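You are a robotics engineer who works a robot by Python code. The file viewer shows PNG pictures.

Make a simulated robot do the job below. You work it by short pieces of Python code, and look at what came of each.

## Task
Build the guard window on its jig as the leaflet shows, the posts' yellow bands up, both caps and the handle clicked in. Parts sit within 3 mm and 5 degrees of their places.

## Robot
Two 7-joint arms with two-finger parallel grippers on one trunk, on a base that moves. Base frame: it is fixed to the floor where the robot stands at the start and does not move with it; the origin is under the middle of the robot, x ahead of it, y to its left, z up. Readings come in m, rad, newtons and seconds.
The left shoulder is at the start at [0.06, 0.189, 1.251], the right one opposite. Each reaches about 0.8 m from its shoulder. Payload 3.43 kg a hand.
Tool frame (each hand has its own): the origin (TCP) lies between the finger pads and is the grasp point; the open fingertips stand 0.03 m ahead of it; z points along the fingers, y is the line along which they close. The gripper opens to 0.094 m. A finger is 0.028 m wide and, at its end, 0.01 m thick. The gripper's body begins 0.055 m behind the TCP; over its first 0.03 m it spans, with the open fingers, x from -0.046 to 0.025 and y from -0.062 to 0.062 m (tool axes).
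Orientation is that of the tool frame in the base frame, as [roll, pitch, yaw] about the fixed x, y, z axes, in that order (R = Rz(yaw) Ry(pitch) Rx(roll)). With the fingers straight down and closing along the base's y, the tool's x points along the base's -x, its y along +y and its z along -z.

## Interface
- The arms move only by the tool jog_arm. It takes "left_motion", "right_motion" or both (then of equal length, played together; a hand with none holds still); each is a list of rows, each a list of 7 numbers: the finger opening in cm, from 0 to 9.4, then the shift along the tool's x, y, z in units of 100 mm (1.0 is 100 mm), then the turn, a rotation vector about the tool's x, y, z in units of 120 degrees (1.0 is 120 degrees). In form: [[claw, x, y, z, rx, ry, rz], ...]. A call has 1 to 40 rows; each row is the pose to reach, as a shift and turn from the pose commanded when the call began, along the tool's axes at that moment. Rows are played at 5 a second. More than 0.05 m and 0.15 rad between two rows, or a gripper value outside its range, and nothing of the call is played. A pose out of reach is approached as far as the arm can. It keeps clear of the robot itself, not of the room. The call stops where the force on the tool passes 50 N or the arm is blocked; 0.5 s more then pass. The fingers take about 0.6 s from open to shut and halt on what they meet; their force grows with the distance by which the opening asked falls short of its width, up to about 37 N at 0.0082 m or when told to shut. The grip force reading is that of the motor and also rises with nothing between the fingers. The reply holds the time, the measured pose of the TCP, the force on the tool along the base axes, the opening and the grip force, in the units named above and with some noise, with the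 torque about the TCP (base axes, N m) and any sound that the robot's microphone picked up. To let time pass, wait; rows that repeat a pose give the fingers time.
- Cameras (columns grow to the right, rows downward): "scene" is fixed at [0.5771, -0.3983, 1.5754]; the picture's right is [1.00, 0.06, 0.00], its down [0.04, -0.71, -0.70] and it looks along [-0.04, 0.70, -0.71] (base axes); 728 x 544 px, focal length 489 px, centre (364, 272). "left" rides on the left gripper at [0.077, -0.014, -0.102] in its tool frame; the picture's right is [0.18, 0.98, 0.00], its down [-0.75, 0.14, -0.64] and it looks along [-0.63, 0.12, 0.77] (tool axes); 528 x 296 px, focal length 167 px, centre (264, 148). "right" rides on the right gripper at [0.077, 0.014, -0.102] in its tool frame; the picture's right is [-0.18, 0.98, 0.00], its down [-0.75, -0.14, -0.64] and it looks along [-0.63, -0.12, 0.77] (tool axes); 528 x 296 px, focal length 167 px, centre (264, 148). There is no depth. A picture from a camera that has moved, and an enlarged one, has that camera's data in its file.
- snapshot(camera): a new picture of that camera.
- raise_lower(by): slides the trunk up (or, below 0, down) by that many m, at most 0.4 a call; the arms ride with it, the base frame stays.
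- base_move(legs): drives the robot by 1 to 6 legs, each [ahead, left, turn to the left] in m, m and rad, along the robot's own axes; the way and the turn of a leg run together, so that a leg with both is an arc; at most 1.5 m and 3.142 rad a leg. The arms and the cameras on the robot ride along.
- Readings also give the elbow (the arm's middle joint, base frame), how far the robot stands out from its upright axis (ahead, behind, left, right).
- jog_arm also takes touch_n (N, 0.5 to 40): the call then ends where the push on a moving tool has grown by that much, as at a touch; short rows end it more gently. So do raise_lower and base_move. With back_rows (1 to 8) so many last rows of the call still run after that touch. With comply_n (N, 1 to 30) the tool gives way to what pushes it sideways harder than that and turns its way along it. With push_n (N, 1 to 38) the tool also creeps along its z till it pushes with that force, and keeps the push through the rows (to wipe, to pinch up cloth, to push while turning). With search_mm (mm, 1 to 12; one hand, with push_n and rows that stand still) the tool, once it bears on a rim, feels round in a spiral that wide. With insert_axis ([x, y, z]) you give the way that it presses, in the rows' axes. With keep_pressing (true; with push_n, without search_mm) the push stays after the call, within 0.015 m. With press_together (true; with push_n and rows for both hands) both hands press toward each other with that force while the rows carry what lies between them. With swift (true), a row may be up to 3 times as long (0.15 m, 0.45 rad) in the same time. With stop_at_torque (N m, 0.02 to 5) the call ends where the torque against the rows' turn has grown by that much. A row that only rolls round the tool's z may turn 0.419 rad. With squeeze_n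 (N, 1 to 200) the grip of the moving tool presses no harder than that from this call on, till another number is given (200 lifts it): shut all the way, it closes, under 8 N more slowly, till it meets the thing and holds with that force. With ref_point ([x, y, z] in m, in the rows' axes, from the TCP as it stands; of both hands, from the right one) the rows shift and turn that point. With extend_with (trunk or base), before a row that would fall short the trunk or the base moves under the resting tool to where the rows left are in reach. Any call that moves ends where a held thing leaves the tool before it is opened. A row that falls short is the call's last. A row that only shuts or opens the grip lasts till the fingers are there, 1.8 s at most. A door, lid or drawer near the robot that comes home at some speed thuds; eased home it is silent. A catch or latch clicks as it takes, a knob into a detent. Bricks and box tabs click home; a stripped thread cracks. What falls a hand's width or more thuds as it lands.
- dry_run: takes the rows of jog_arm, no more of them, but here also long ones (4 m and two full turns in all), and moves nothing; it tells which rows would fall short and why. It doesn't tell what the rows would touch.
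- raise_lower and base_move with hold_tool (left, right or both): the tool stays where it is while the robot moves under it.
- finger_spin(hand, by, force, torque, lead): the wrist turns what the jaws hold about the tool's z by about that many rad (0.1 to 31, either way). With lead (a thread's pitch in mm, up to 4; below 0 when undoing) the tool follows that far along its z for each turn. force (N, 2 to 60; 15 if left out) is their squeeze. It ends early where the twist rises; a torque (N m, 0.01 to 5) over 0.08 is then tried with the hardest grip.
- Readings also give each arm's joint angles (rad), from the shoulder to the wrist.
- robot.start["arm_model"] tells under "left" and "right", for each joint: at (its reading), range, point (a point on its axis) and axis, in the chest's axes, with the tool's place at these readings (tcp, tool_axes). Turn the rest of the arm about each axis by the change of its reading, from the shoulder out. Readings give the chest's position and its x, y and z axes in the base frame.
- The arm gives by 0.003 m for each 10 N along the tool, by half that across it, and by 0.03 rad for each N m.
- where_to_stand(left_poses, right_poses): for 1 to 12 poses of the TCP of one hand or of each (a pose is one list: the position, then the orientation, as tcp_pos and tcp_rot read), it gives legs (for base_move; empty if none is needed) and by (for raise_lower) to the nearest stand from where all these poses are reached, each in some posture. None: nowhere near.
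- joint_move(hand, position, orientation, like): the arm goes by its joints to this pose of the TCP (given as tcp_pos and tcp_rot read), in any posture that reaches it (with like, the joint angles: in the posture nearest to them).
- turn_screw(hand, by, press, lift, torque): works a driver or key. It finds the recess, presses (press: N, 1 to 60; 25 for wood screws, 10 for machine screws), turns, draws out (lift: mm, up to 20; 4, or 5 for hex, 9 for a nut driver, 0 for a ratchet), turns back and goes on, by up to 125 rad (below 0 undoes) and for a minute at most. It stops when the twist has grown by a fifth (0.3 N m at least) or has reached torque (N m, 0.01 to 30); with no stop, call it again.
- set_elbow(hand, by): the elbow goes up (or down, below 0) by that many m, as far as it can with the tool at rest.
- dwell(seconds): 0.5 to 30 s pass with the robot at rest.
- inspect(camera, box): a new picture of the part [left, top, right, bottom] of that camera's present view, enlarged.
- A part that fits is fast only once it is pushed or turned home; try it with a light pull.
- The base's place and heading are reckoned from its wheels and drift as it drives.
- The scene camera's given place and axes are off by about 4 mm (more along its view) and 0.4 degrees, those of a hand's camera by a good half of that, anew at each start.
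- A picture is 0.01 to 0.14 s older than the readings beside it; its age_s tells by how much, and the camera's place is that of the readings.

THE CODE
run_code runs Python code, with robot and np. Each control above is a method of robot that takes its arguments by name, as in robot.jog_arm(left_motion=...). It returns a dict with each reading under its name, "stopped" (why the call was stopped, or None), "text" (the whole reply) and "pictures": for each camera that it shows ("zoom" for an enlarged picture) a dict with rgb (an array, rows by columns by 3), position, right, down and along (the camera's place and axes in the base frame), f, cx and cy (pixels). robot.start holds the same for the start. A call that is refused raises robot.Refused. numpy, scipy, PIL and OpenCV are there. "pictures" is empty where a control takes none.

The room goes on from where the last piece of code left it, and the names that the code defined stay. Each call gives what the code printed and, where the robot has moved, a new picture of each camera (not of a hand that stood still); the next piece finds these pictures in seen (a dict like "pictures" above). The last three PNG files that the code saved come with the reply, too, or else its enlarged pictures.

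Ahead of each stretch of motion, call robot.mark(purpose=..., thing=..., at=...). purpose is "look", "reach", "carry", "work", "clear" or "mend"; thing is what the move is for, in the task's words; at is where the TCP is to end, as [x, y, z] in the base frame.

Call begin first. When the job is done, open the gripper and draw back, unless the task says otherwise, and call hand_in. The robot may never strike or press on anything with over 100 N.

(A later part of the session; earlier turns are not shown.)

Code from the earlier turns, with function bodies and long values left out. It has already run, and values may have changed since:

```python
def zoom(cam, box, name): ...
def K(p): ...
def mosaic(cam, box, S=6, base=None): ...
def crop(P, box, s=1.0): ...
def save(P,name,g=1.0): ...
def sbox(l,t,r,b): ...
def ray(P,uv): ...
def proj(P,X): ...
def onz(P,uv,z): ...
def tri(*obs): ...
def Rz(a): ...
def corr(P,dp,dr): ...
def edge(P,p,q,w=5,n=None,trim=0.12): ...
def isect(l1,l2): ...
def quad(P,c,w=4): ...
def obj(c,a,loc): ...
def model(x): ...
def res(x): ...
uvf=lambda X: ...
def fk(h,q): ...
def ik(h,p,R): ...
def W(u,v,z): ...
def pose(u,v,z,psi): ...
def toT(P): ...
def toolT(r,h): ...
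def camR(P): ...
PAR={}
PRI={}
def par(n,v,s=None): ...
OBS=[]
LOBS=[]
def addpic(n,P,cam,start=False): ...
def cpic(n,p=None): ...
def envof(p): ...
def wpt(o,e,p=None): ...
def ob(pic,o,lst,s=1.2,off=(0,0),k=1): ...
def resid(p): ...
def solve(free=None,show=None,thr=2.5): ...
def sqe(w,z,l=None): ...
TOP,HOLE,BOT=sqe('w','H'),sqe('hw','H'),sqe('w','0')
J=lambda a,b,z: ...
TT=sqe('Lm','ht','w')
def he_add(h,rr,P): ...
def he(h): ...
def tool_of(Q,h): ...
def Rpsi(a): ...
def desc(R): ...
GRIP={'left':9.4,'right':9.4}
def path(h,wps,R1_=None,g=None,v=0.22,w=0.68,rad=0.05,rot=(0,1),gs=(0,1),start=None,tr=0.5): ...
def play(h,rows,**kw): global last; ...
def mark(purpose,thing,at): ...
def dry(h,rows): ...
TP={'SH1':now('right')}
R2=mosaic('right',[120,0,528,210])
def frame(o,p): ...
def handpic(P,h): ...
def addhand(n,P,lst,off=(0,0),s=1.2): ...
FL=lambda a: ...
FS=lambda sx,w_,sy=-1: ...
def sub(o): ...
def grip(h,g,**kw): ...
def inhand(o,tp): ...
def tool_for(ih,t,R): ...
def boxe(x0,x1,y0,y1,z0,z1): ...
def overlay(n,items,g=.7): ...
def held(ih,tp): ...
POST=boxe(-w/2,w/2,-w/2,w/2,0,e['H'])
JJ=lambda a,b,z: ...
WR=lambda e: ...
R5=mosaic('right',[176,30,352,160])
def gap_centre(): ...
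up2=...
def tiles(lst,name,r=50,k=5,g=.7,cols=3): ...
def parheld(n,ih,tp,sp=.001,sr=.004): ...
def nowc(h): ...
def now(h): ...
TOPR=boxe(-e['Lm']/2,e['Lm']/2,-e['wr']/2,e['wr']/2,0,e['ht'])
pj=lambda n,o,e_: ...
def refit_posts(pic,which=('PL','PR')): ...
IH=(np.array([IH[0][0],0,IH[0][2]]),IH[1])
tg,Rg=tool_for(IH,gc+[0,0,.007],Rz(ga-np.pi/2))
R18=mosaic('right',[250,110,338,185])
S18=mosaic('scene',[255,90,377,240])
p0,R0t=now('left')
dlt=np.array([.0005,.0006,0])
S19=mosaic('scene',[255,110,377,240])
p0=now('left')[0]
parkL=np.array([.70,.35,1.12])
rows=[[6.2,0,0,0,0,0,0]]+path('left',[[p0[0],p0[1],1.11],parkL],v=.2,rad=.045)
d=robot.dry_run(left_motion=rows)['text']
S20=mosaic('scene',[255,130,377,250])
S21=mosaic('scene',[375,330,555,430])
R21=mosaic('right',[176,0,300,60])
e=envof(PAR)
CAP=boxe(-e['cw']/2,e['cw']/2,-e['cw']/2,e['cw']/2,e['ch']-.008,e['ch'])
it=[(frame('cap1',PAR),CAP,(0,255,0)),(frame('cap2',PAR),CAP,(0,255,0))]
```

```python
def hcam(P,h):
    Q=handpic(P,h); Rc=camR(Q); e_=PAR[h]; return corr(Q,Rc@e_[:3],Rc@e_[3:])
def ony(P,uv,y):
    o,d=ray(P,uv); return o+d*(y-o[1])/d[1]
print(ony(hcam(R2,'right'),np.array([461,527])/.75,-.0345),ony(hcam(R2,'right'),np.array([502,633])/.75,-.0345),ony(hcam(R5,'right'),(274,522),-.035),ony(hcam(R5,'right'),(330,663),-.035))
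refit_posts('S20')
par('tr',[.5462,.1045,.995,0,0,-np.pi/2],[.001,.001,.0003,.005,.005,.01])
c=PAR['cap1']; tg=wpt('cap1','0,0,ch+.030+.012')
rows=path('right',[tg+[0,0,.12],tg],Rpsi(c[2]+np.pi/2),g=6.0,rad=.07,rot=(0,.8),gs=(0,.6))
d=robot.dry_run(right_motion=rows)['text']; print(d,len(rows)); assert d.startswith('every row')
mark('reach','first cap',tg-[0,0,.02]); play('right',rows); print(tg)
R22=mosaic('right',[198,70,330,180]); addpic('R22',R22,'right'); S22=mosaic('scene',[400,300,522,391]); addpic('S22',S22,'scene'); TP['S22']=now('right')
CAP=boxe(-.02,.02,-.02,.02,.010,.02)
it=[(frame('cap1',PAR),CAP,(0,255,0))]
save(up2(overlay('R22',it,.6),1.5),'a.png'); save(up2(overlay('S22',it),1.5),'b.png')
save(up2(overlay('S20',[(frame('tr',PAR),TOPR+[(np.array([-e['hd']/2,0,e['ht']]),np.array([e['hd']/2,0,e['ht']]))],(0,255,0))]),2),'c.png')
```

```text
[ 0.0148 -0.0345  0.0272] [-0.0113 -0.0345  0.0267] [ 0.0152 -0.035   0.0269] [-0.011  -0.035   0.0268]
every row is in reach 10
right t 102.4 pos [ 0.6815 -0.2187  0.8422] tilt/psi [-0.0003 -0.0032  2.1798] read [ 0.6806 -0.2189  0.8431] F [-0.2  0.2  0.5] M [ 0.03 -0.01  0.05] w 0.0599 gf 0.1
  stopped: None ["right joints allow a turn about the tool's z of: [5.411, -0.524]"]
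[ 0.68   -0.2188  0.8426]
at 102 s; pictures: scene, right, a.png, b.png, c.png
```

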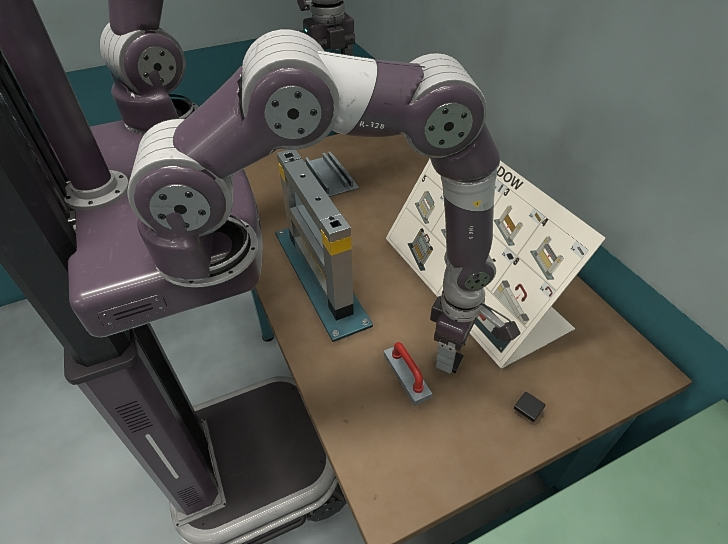

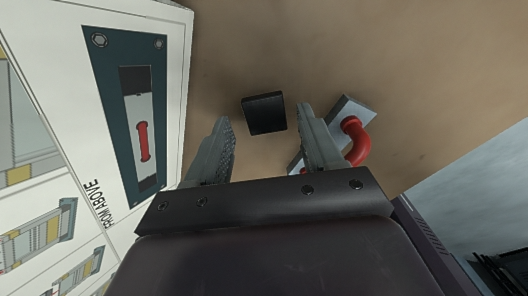

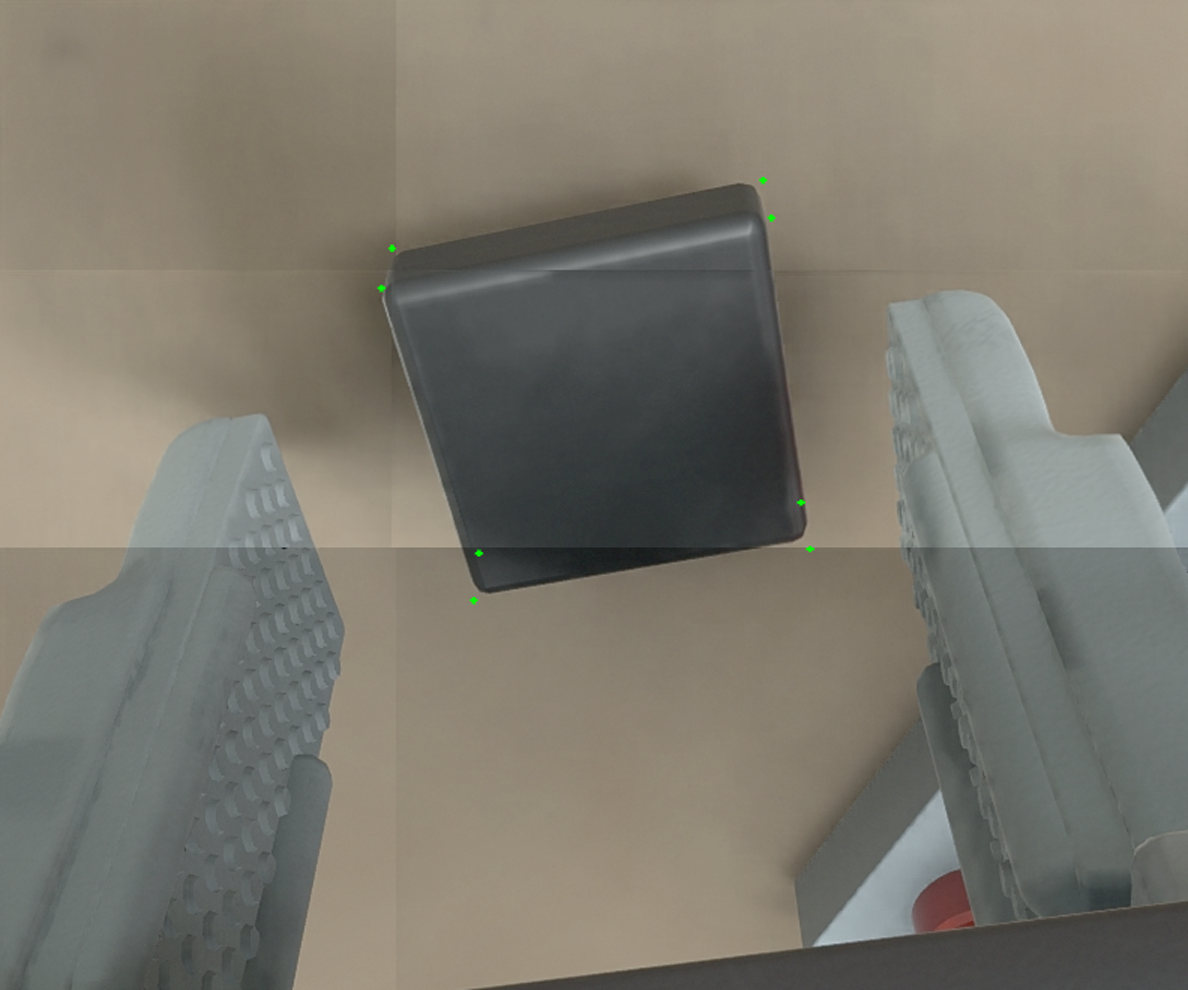

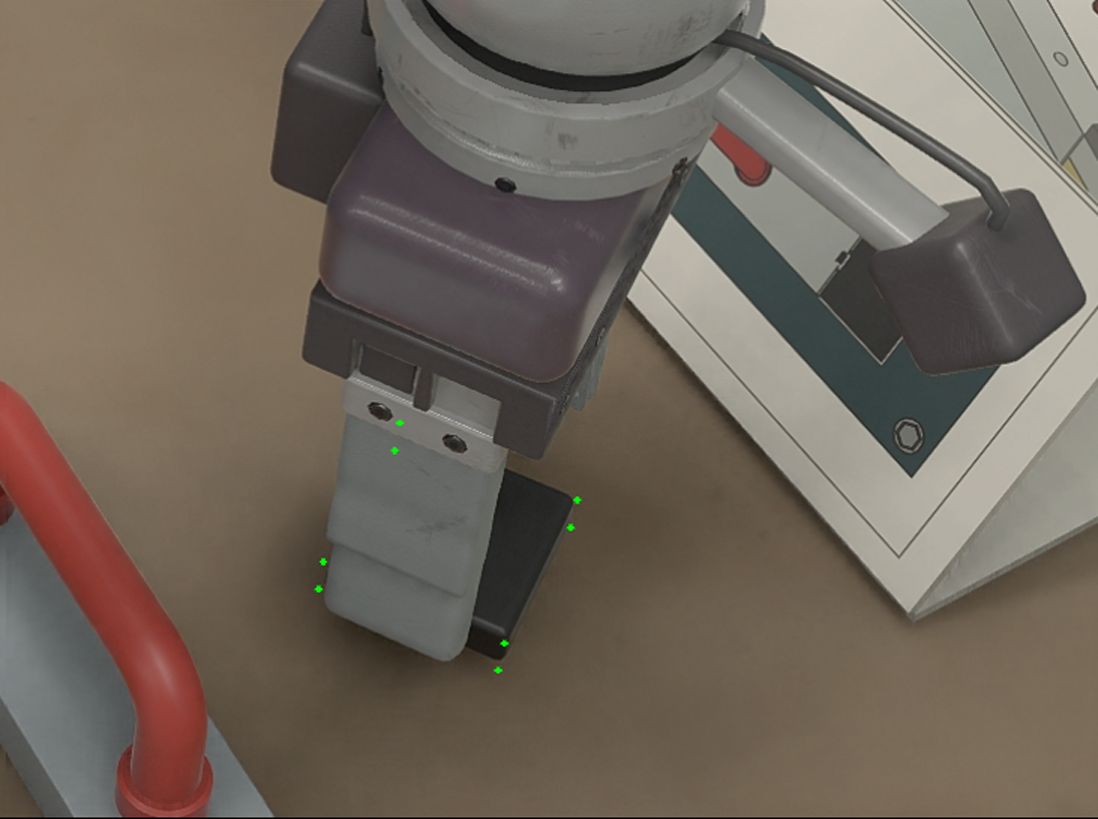

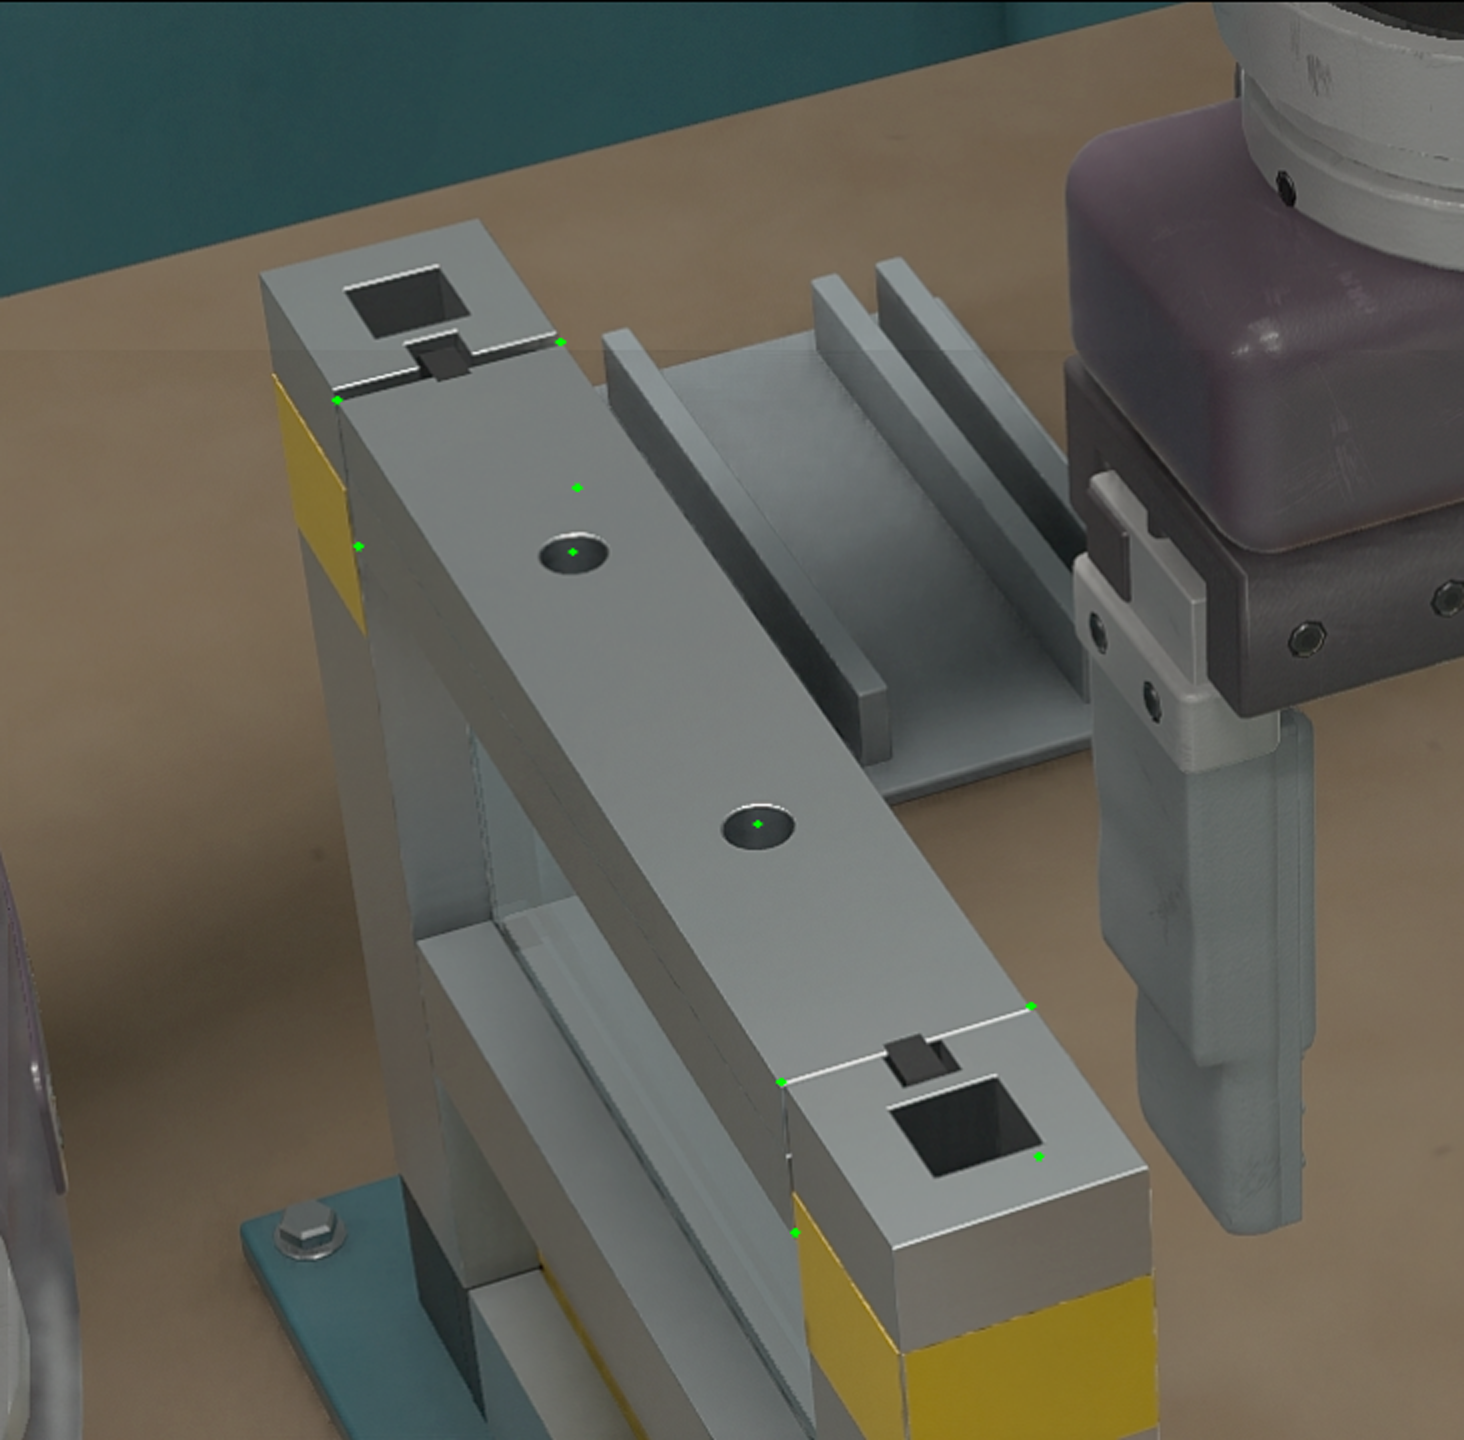

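```python
c=PAR['cap1']; tg=np.array([c[0],c[1],.8218])
play('right',path('right',[tg],Rpsi(c[2]+np.pi/2),g=5.4,v=.08,tr=.3)); pre=now('right')
assert abs(pre[0][2]-tg[2])<.0016
r=grip('right',0); post=now('right')
R23=mosaic('right',[198,70,330,180]); addpic('R23',R23,'right')
save(up2(overlay('R23',it,.6),1.5),'a.png')
```

```text
right t 103.9 pos [ 0.6799 -0.2177  0.821 ] tilt/psi [-0.0013  0.0026  2.1776] read [ 0.6789 -0.2169  0.8223] F [ 1.4 -0.1  0. ] M [-0.01  0.05  0.03] w 0.0528 gf 0.0
  stopped: None ["right joints allow a turn about the tool's z of: [5.411, -0.524]"]
right t 104.8 pos [ 0.6814 -0.2177  0.8218] tilt/psi [-0.0002  0.0037  2.1795] read [ 0.6793 -0.2171  0.8225] F [0.6 0.4 0.6] M [ 0.02  0.02 -0.03] w 0.0388 gf 36.7
  stopped: None ['left_mean force: [0.19, -0.19, -0.08]', 'right_mean force: [-0.14, 0.06, 0.0]', "right joints allow a turn about the tool's z of: [5.411, -0.524]"]
at 105 s; pictures: scene, right, a.png
```

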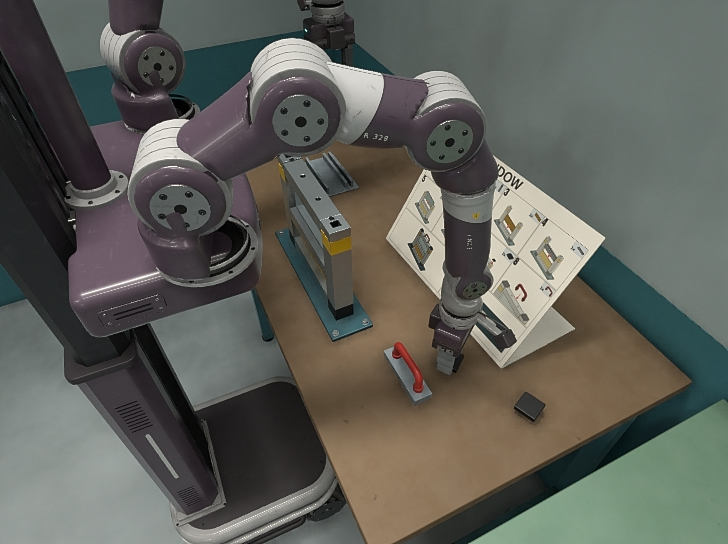

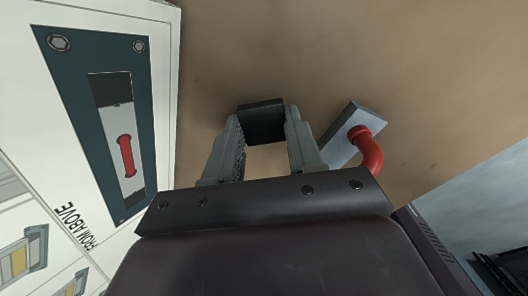

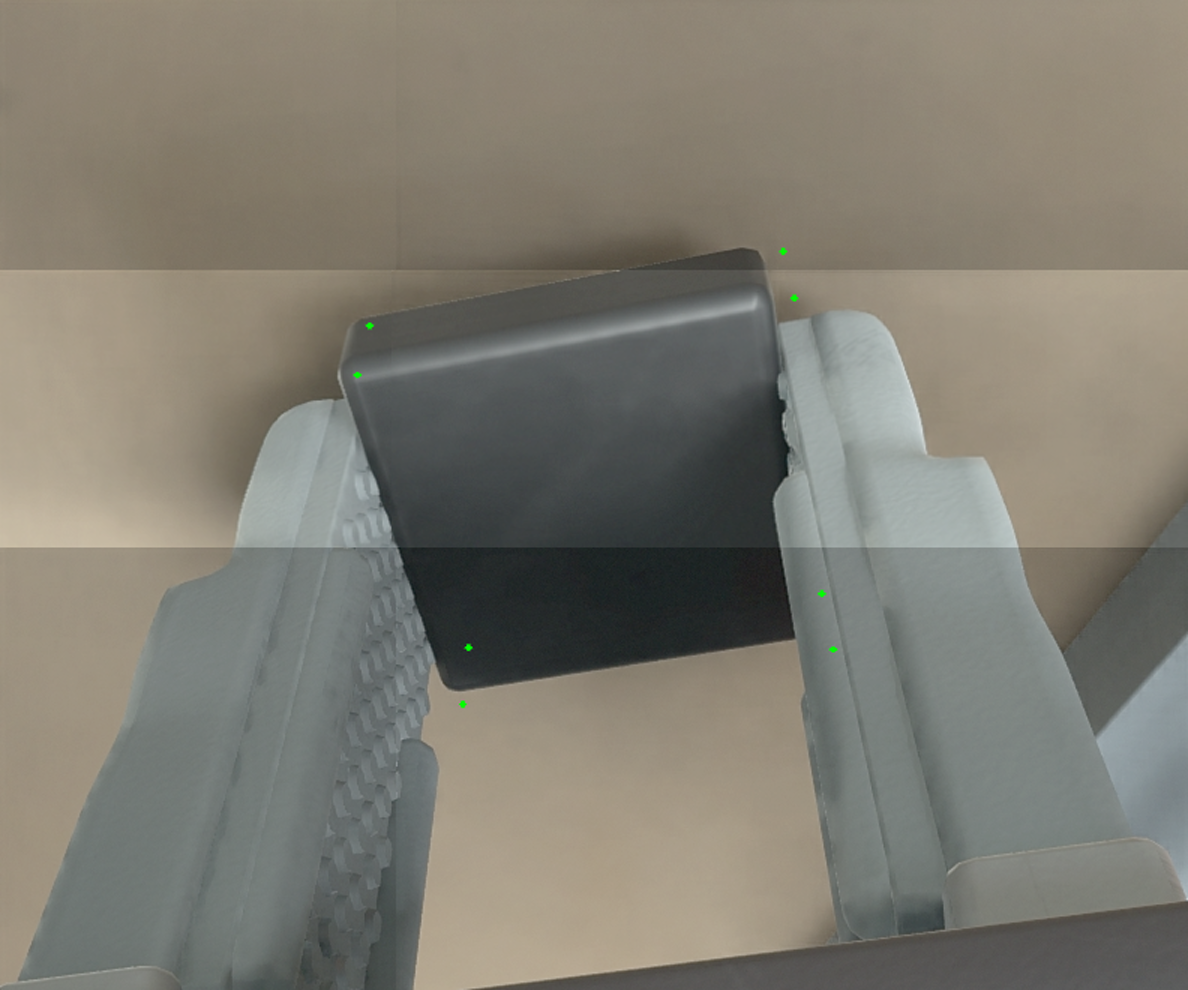

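```python
def cap_inhand(P,zc,near,far):
    Q=hcam(P,'right'); an=[]
    for a,b in(near,far):
        a,b,_=edge(P,a,b,w=8); n=np.cross(ray(Q,a)[1],ray(Q,b)[1]); an.append(np.arctan(-n[2]/n[0]))
    return Q['position'][0]+np.tan(np.mean(an))*(zc-Q['position'][2])
solve(free=['PL','PR'],thr=5)
zc=(pre[0][2]+post[0][2])/2-PAR['zt'][0]
xc=cap_inhand(R23,zc-.015,np.array([(365,318),(740,249)])/1.5,np.array([(465,690),(790,639)])/1.5); print(xc,zc,inhand('cap1',post))
IH=(np.array([xc,0,zc]),Rpsi(np.pi/2).T)
hole=wpt('PL','0,0,H'); tg,Rg=tool_for(IH,hole+[0,0,.006],Rz(-.001)); print(hole,tg)
p0=post[0]
rows=path('right',[p0+[0,0,.12],[.65,-.12,1.105],[tg[0],tg[1],1.105],tg],Rg,rad=[.08,.1,.025],rot=(.15,.8),v=.22)
d=robot.dry_run(right_motion=rows)['text']; print(d,len(rows)); assert d.startswith('every row')
mark('carry','first cap',tg-[0,0,.016]); play('right',rows)
R24=mosaic('right',[198,50,330,180]); addpic('R24',R24,'right'); S24=mosaic('scene',[235,95,357,186]); addpic('S24',S24,'scene'); TP['S24']=now('right'); L24=mosaic('left',[90,115,200,190]); addpic('L24',L24,'left')
it=[(held(IH,TP['S24']),CAP,(0,255,0)),(frame('PL',PAR),POST,(255,0,0))]; print(held(IH,TP['S24'])[0])
save(up2(overlay('R24',it,.6),1.5),'a.png'); save(up2(overlay('S24',it),2),'b.png'); save(up2(overlay('L24',it),2),'c.png')
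```

```text
rms 0.62 n 357
PL [0.5466 0.2248 0.8249 0.0052 0.     0.0073] +- [0.0005 0.0005 0.0002 0.0033 0.0026 0.016 ]
PR [ 0.5464 -0.0149  0.8249  0.0024 -0.0002  0.003 ] +- [0.0005 0.0005 0.0002 0.0028 0.0026 0.0129]
0.0024607991021782655 0.04172970143597665 (array([0.001 , 0.0009, 0.042 ]), array([[ 0.0002, -1.    , -0.0025],
       [-1.    , -0.0002,  0.0034],
       [-0.0034,  0.0025, -1.    ]]))
[0.5466 0.2238 1.0242] [0.5466 0.2263 1.072 ]
every row is in reach 18
right t 108.8 pos [0.5466 0.2282 1.0703] tilt/psi [0.0009 0.004  1.5718] read [0.5464 0.2278 1.0713] F [ 0.   0.1 -0.3] M [0.01 0.03 0.02] w 0.0388 gf 37.5
  stopped: None ["right joints allow a turn about the tool's z of: [3.491, -2.443]"]
[0.5463 0.2255 1.0291]
at 109 s; pictures: scene, right, a.png, b.png, c.png
```

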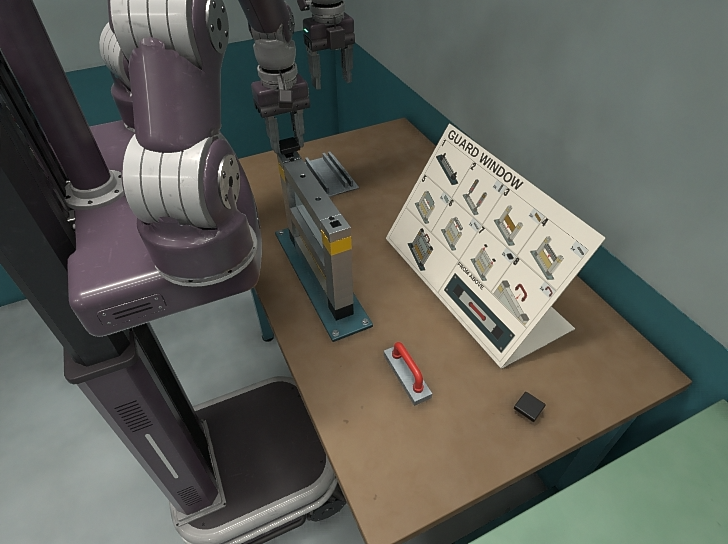

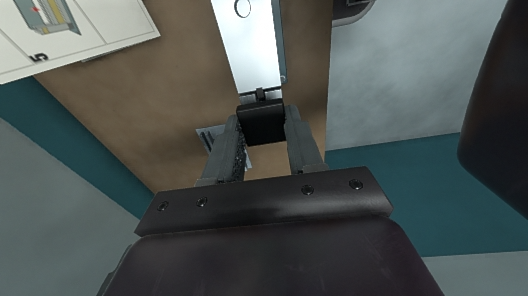

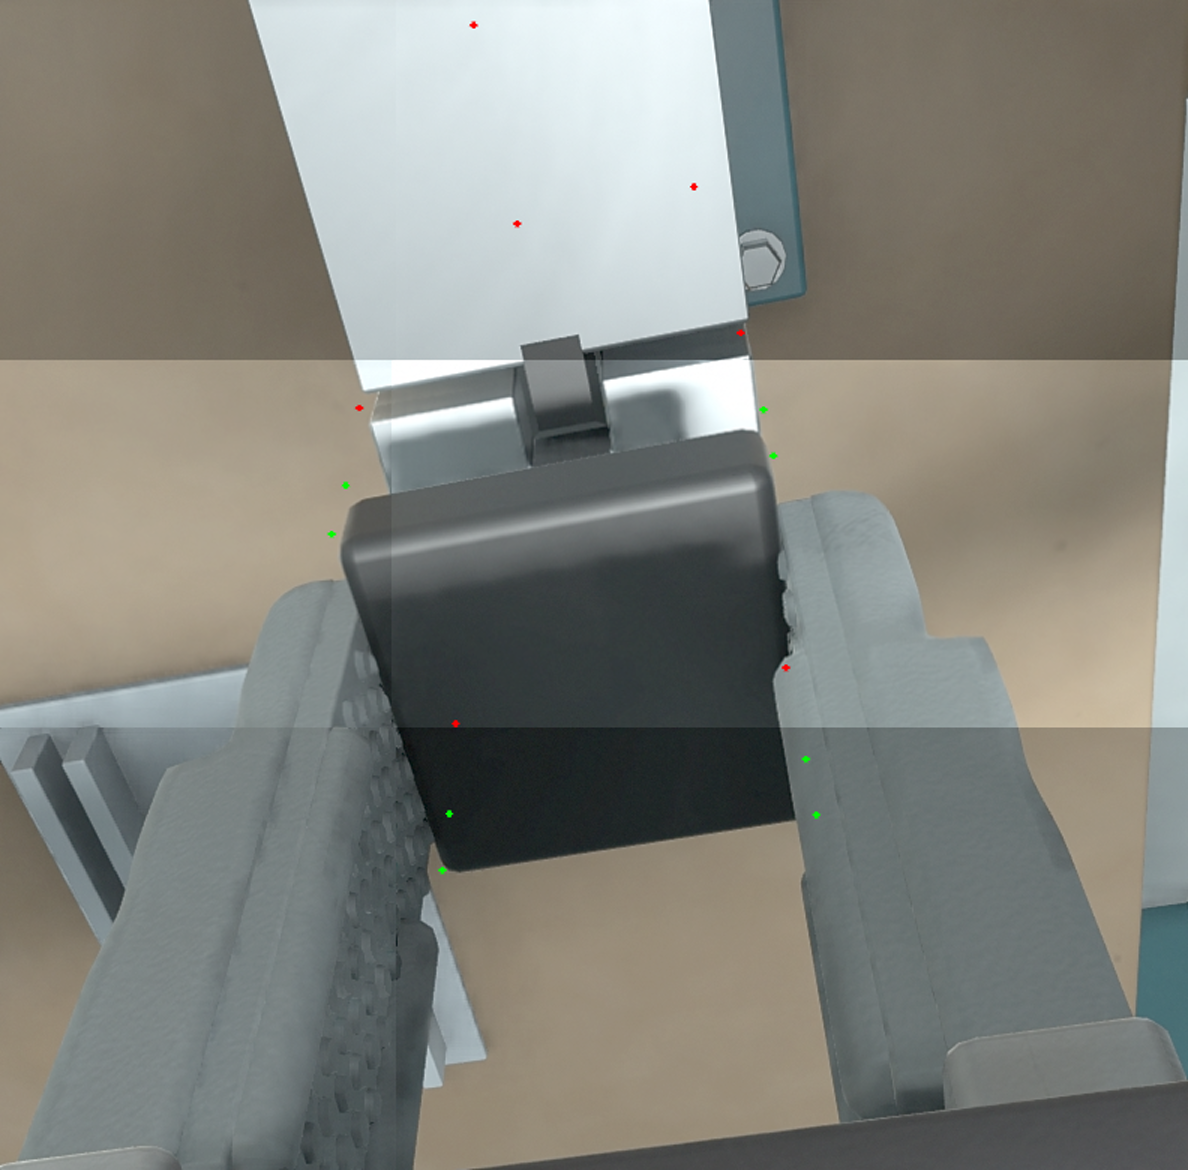

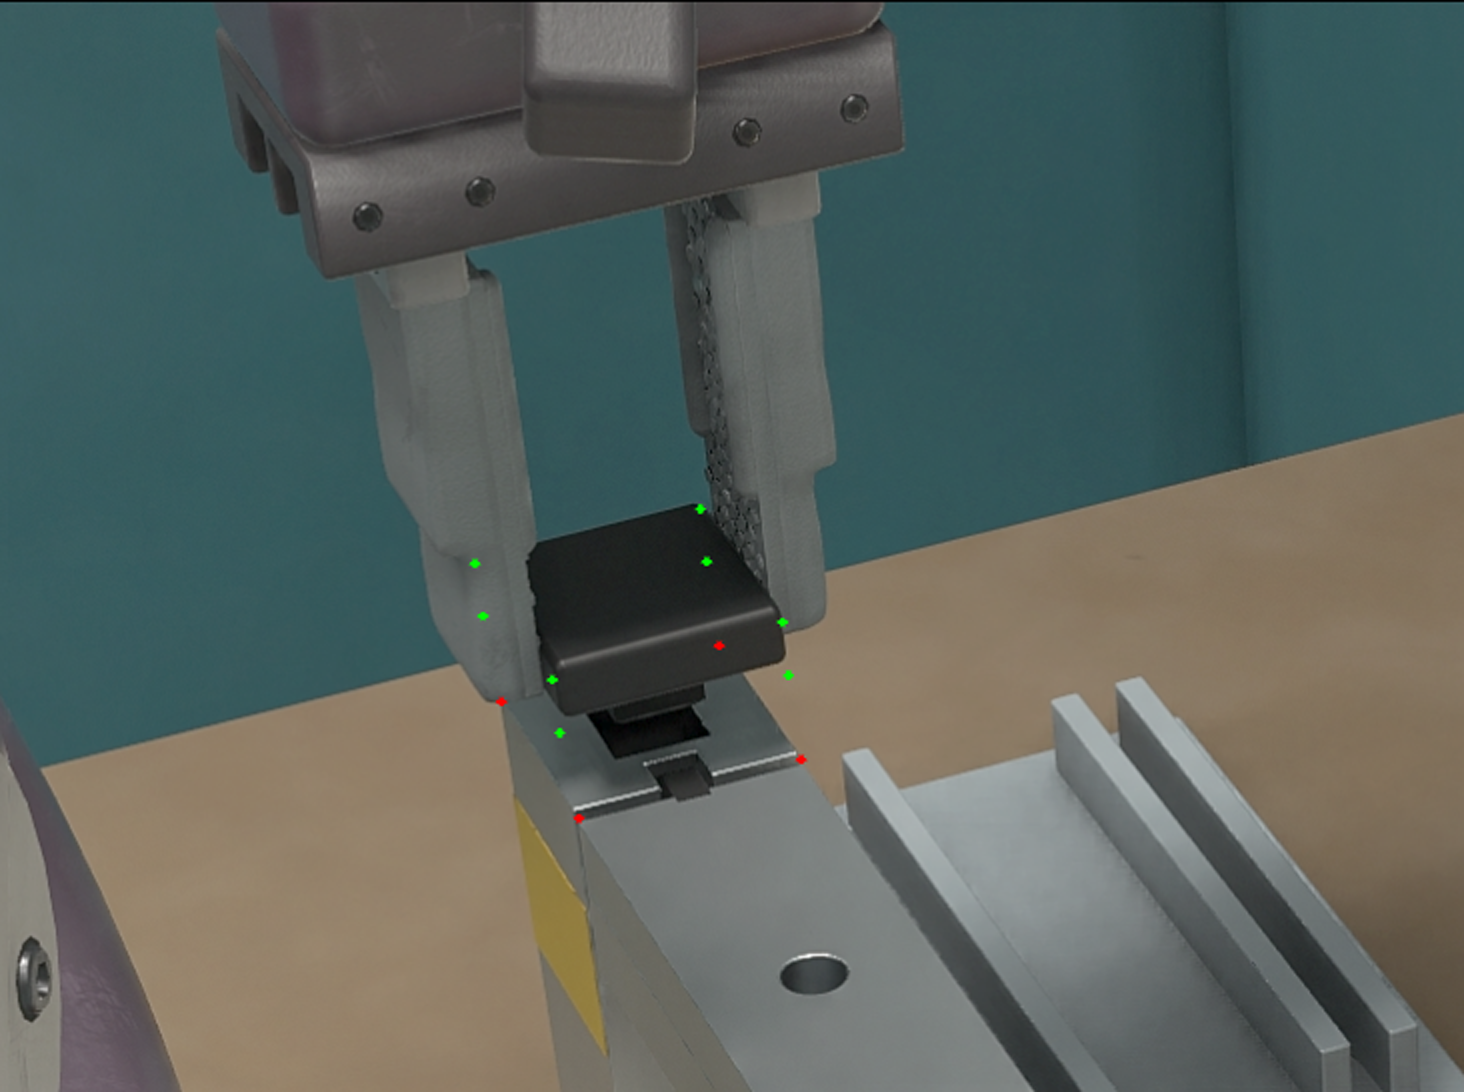

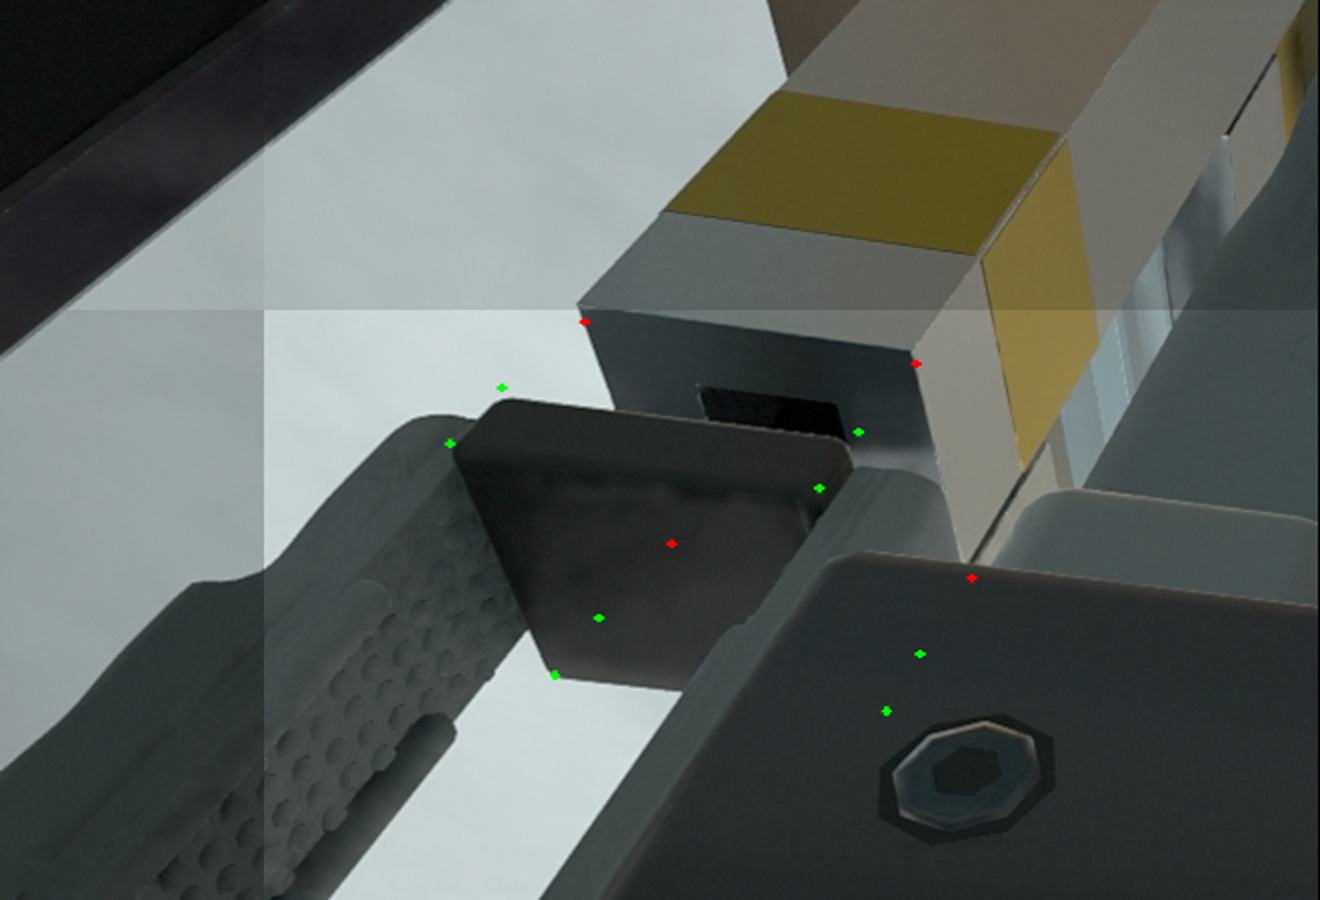

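```python
OBS[:]=[o for o in OBS if not(o[0]=='S20' and o[1] in('PL','PR'))]
ob('S20','PR',[(TOP[0],(894,1248)),(TOP[1],(1146,1167)),(HOLE[0],(934,1177)),(HOLE[1],(1044,1144)),(HOLE[2],(997,1078)),(HOLE[3],(889,1110))],1,k=2)
ob('S20','tr',[('-hd/2,0,ht',(574,554)),('hd/2,0,ht',(758.5,827)),(WR(TT[0]),(337,400)),(WR(TT[3]),(561,342)),(WR(TT[1]),(782,1083)),(WR(TT[2]),(1031,1007))],1,k=2)
def lob(pic,o,lst,s=1.2,k=1):
    for e_,a,b in lst: LOBS.append((pic,o,compile(e_,e_,'eval'),np.array([a,b],float)/k,s))
par('cwe',.0382,.002);par('c0',.0105,.0002);par('c1',.0195,.002)
EY=lambda s,z:f'[(-.02,{s}*cwe/2,{z}),(.02,{s}*cwe/2,{z})]'; EX=lambda s,z:f'[({s}*cwe/2,-.02,{z}),({s}*cwe/2,.02,{z})]'
parheld('k1',IH,TP['S24'],sp=.002,sr=.005)
lob('R24','k1',[(EY(-1,'c0'),(365,499),(742,430)),(EY(1,'c1'),(460,871),(793,820))],k=1.5); lob('R24','k1',[(EX(1,'c1'),(345,575),(440,855))],s=3,k=1.5)
lob('S24','k1',[(EY(-1,'c0'),(570,715),(780,662)),(EY(1,'c1'),(540,543),(695,504)),(EX(1,'c1'),(712,515),(778,603))],k=2)
lob('L24','k1',[(EY(1,'c0'),(512,398),(835,438)),(EY(-1,'c1'),(560,678),(680,691)),(EX(-1,'c1'),(453,460),(550,672))],k=2)
ob('R24','PL',[(TOP[0],(750,356)),(TOP[1],(371,422))],1.5,k=1.5); ob('S24','PL',[(TOP[0],(574,809)),(TOP[1],(797,752)),(HOLE[0],(614,757)),(HOLE[1],(710,734))],1,k=2)
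ob('L24','PL',[(TOP[3],(577,304)),(TOP[2],(913,351)),(HOLE[3],(699,385)),(HOLE[2],(838,403))],1,k=2)
ob('R24','tr',[(WR(TT[0]),(747,319)),(WR(TT[3]),(363,392))],1.5,k=1.5); ob('R24','jig',[('-bx,by,bz',(760,265))],1.5,k=1.5)
def loosen():
    for k in PAR:
        if k.startswith('n_'): PRI[k]=(np.zeros(6),np.array([.0007]*3+[.001]*3))
loosen()
solve(free=['PL','PR','tr','k1','cwe','c1','n_R24','n_L24'],thr=3.5); print(wpt('k1','0,0,0'),wpt('PL','0,0,H'),wpt('PR','0,0,H'))
```

```text
rms 0.61 n 383
PL [ 0.5466  0.2249  0.8249 -0.0042  0.0006 -0.0109] +- [0.0005 0.0005 0.0002 0.0026 0.0024 0.0054]
PR [ 0.5464 -0.0149  0.8249  0.0013  0.0001  0.0025] +- [0.0005 0.0005 0.0002 0.0026 0.0025 0.008 ]
tr [ 0.5462  0.1043  0.9949  0.0012 -0.0001 -1.5715] +- [0.0002 0.0003 0.0002 0.0017 0.0043 0.0014]
k1 [ 0.547   0.2256  1.0308 -0.0033  0.0035  0.0021] +- [0.0002 0.0003 0.0003 0.0042 0.0042 0.0035]
cwe [0.0388] +- [0.0005]
c1 [0.0199] +- [0.0006]
[0.547  0.2256 1.0308] [0.5468 0.2257 1.0241] [ 0.5464 -0.0152  1.0242]
at 109 s; pictures: none, as the robot has not moved
```

```python
p0,R0t=now('right'); mark('work','first cap',p0-[0,0,.0167])
r=play('right',path('right',[p0+[-.0002,0,-.026]],v=.02,tr=.2),touch_n=24); print(p0,now('right')[0]-p0); print(r['text'])
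S25=mosaic('scene',[235,105,357,196]); L25=mosaic('left',[90,115,200,190]); save(up2(S25['rgb'],2),'b.png',.7); save(up2(L25['rgb'],2),'c.png',.7)
```

```text
right t 110.6 pos [0.5461 0.2272 1.0553] tilt/psi [0.0068 0.0014 1.5713] read [0.5451 0.2267 1.0556] F [ 1.8 -2.4 22.3] M [-0.13  0.09  0.  ] w 0.0388 gf 37.7
  stopped: None ["right joints allow a turn about the tool's z of: [3.491, -2.443]", 'heard: snap']
[0.5465 0.228  1.0708] [-0.0009 -0.0011 -0.0154]
time_s: 110.6
left_tcp_pos: [0.4358, 0.6487, 1.1216]
left_tcp_rot: [3.138, 0.001, 2.081]
left_wrist_force: [-0.3, 1.0, 1.0]
left_moment: [-0.02, 0.0, -0.03]
left_width: 0.0617
left_finger_force: 0.1
left_joint angles: [0.274, 0.276, 0.393, 1.749, 0.002, 0.721, -1.826]
left_elbow: [0.2848, 0.5067, 1.5058]
right_tcp_pos: [0.363, 0.4655, 1.0556]
right_tcp_rot: [3.141, 0.006, -1.058]
right_wrist_force: [2.7, -1.2, 22.3]
right_moment: [-0.16, 0.01, 0.0]
right_width: 0.0388
right_finger_force: 37.7
right_joint angles: [-1.028, 0.494, 0.421, 1.597, 0.007, 0.625, -0.572]
right_elbow: [0.3563, 0.2772, 1.4586]
right joints allow a turn about the tool's z of: [3.491, -2.443]
trunk travel left (down, up): [-0.822, 0.168]
robot x, y, heading: [0.1988, 0.1936, 0.494]
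stands out: [0.471, 0.263, 0.394, 0.278]
chest position: [0.201, 0.1946, 1.25]
chest axes: [[0.882, 0.4713, -0.0003], [-0.4713, 0.882, -0.0003], [0.0002, 0.0004, 1.0]]
heard: snap
at 111 s; pictures: scene, right, b.png, c.png
```

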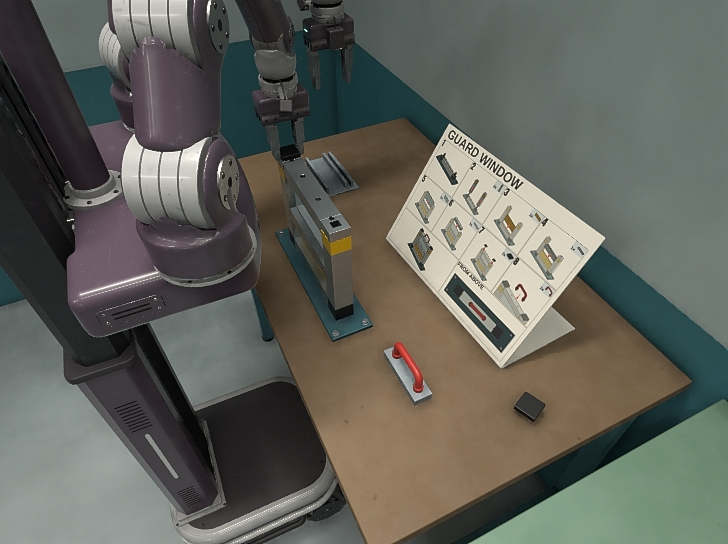

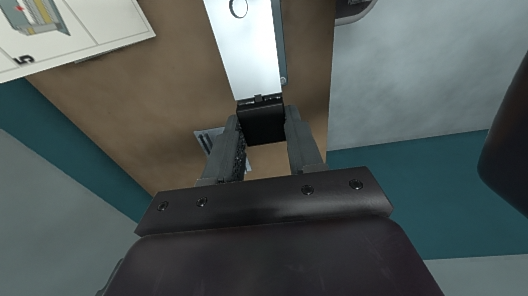

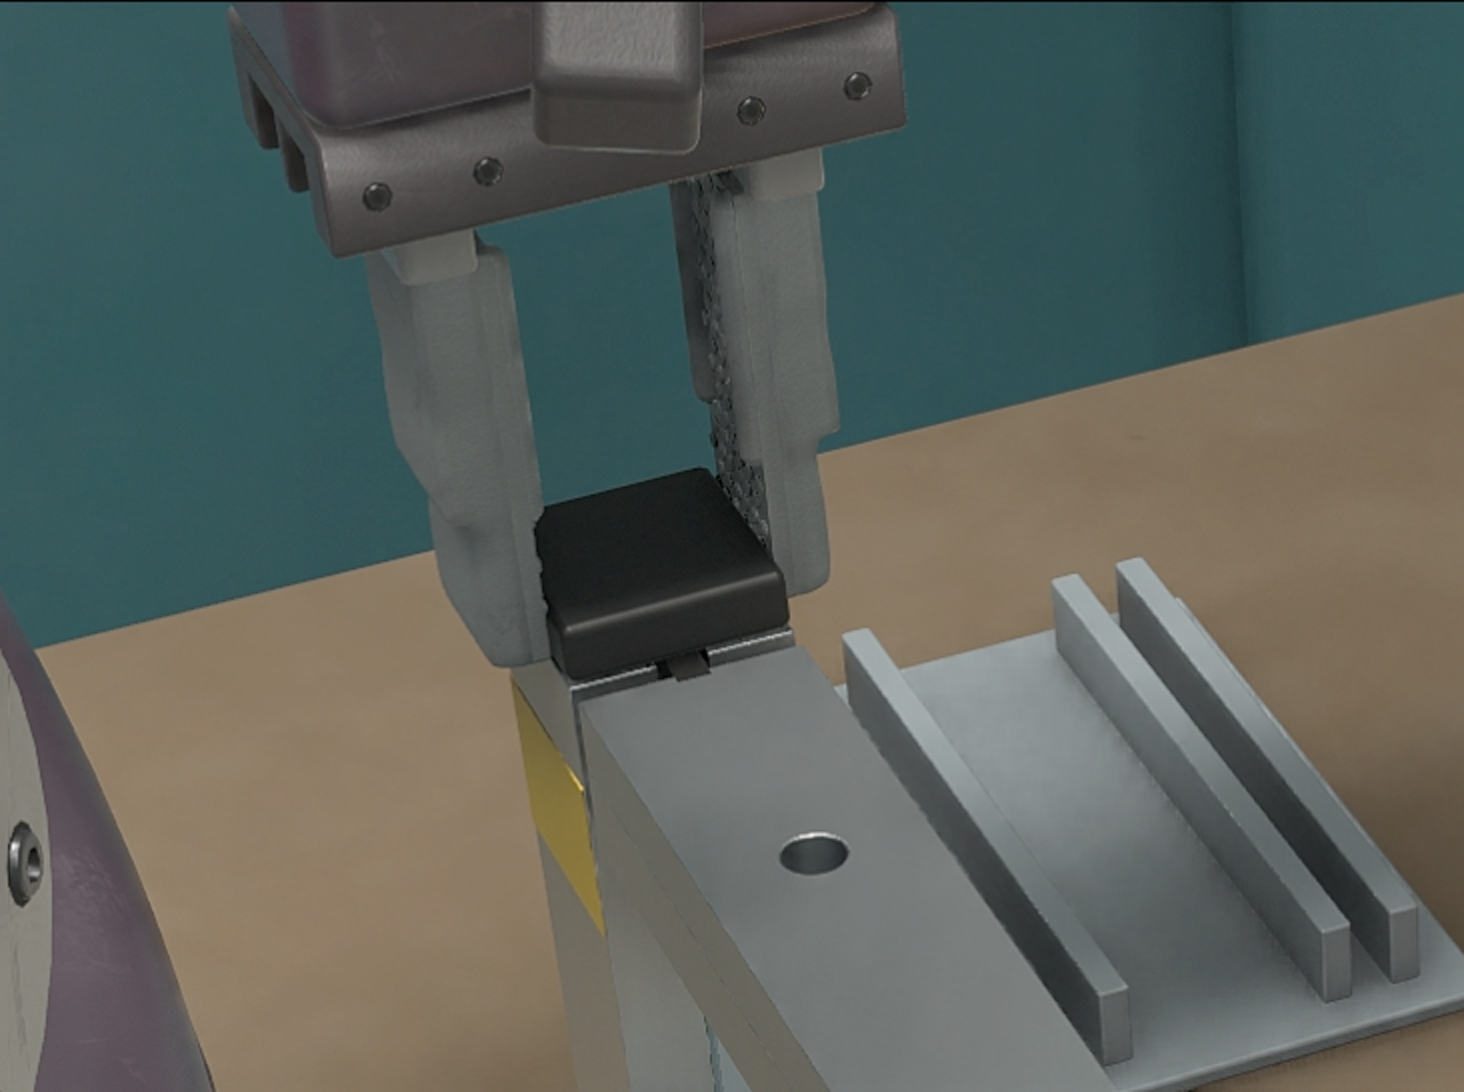

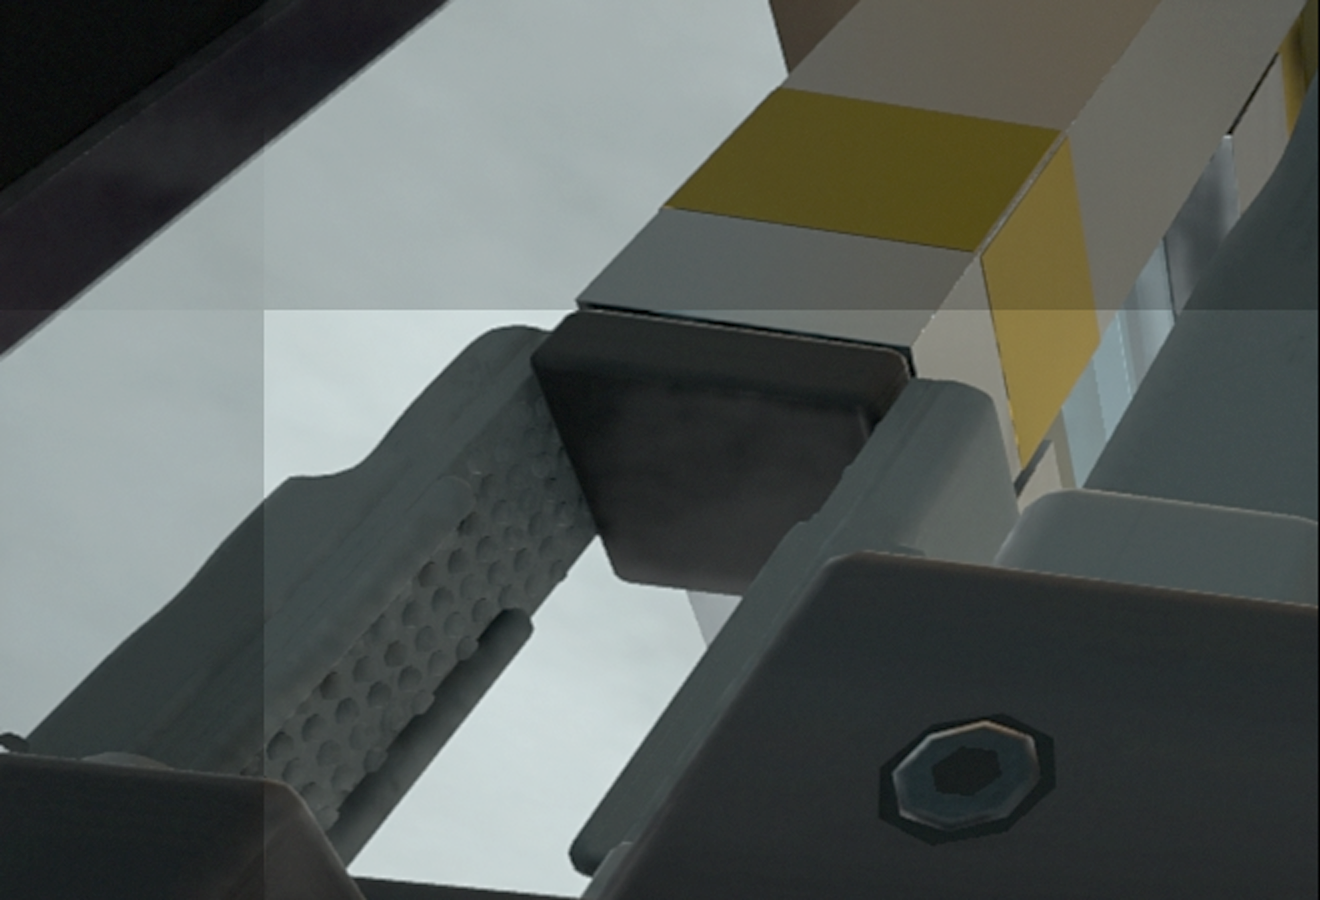

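```python
r=play('right',[[0,0,0,-z_,0,0,0] for z_ in(.05,.10,.12,.12,.12)])
S26=mosaic('scene',[235,130,357,260]); save(up2(S26['rgb'],1.6),'b.png',.7)
```

```text
right t 111.7 pos [0.5464 0.2264 1.0566] tilt/psi [0.0068 0.0024 1.5716] read [0.5463 0.2262 1.058 ] F [-0.6  0.3 -5.2] M [ 0.17  0.12 -0.03] w 0.0388 gf 36.8
  stopped: None ['left_mean force: [-0.17, -0.31, -0.11]', 'right_mean force: [-1.07, 0.27, -3.92]', "right joints allow a turn about the tool's z of: [3.491, -2.443]"]
at 112 s; pictures: scene, b.png
```

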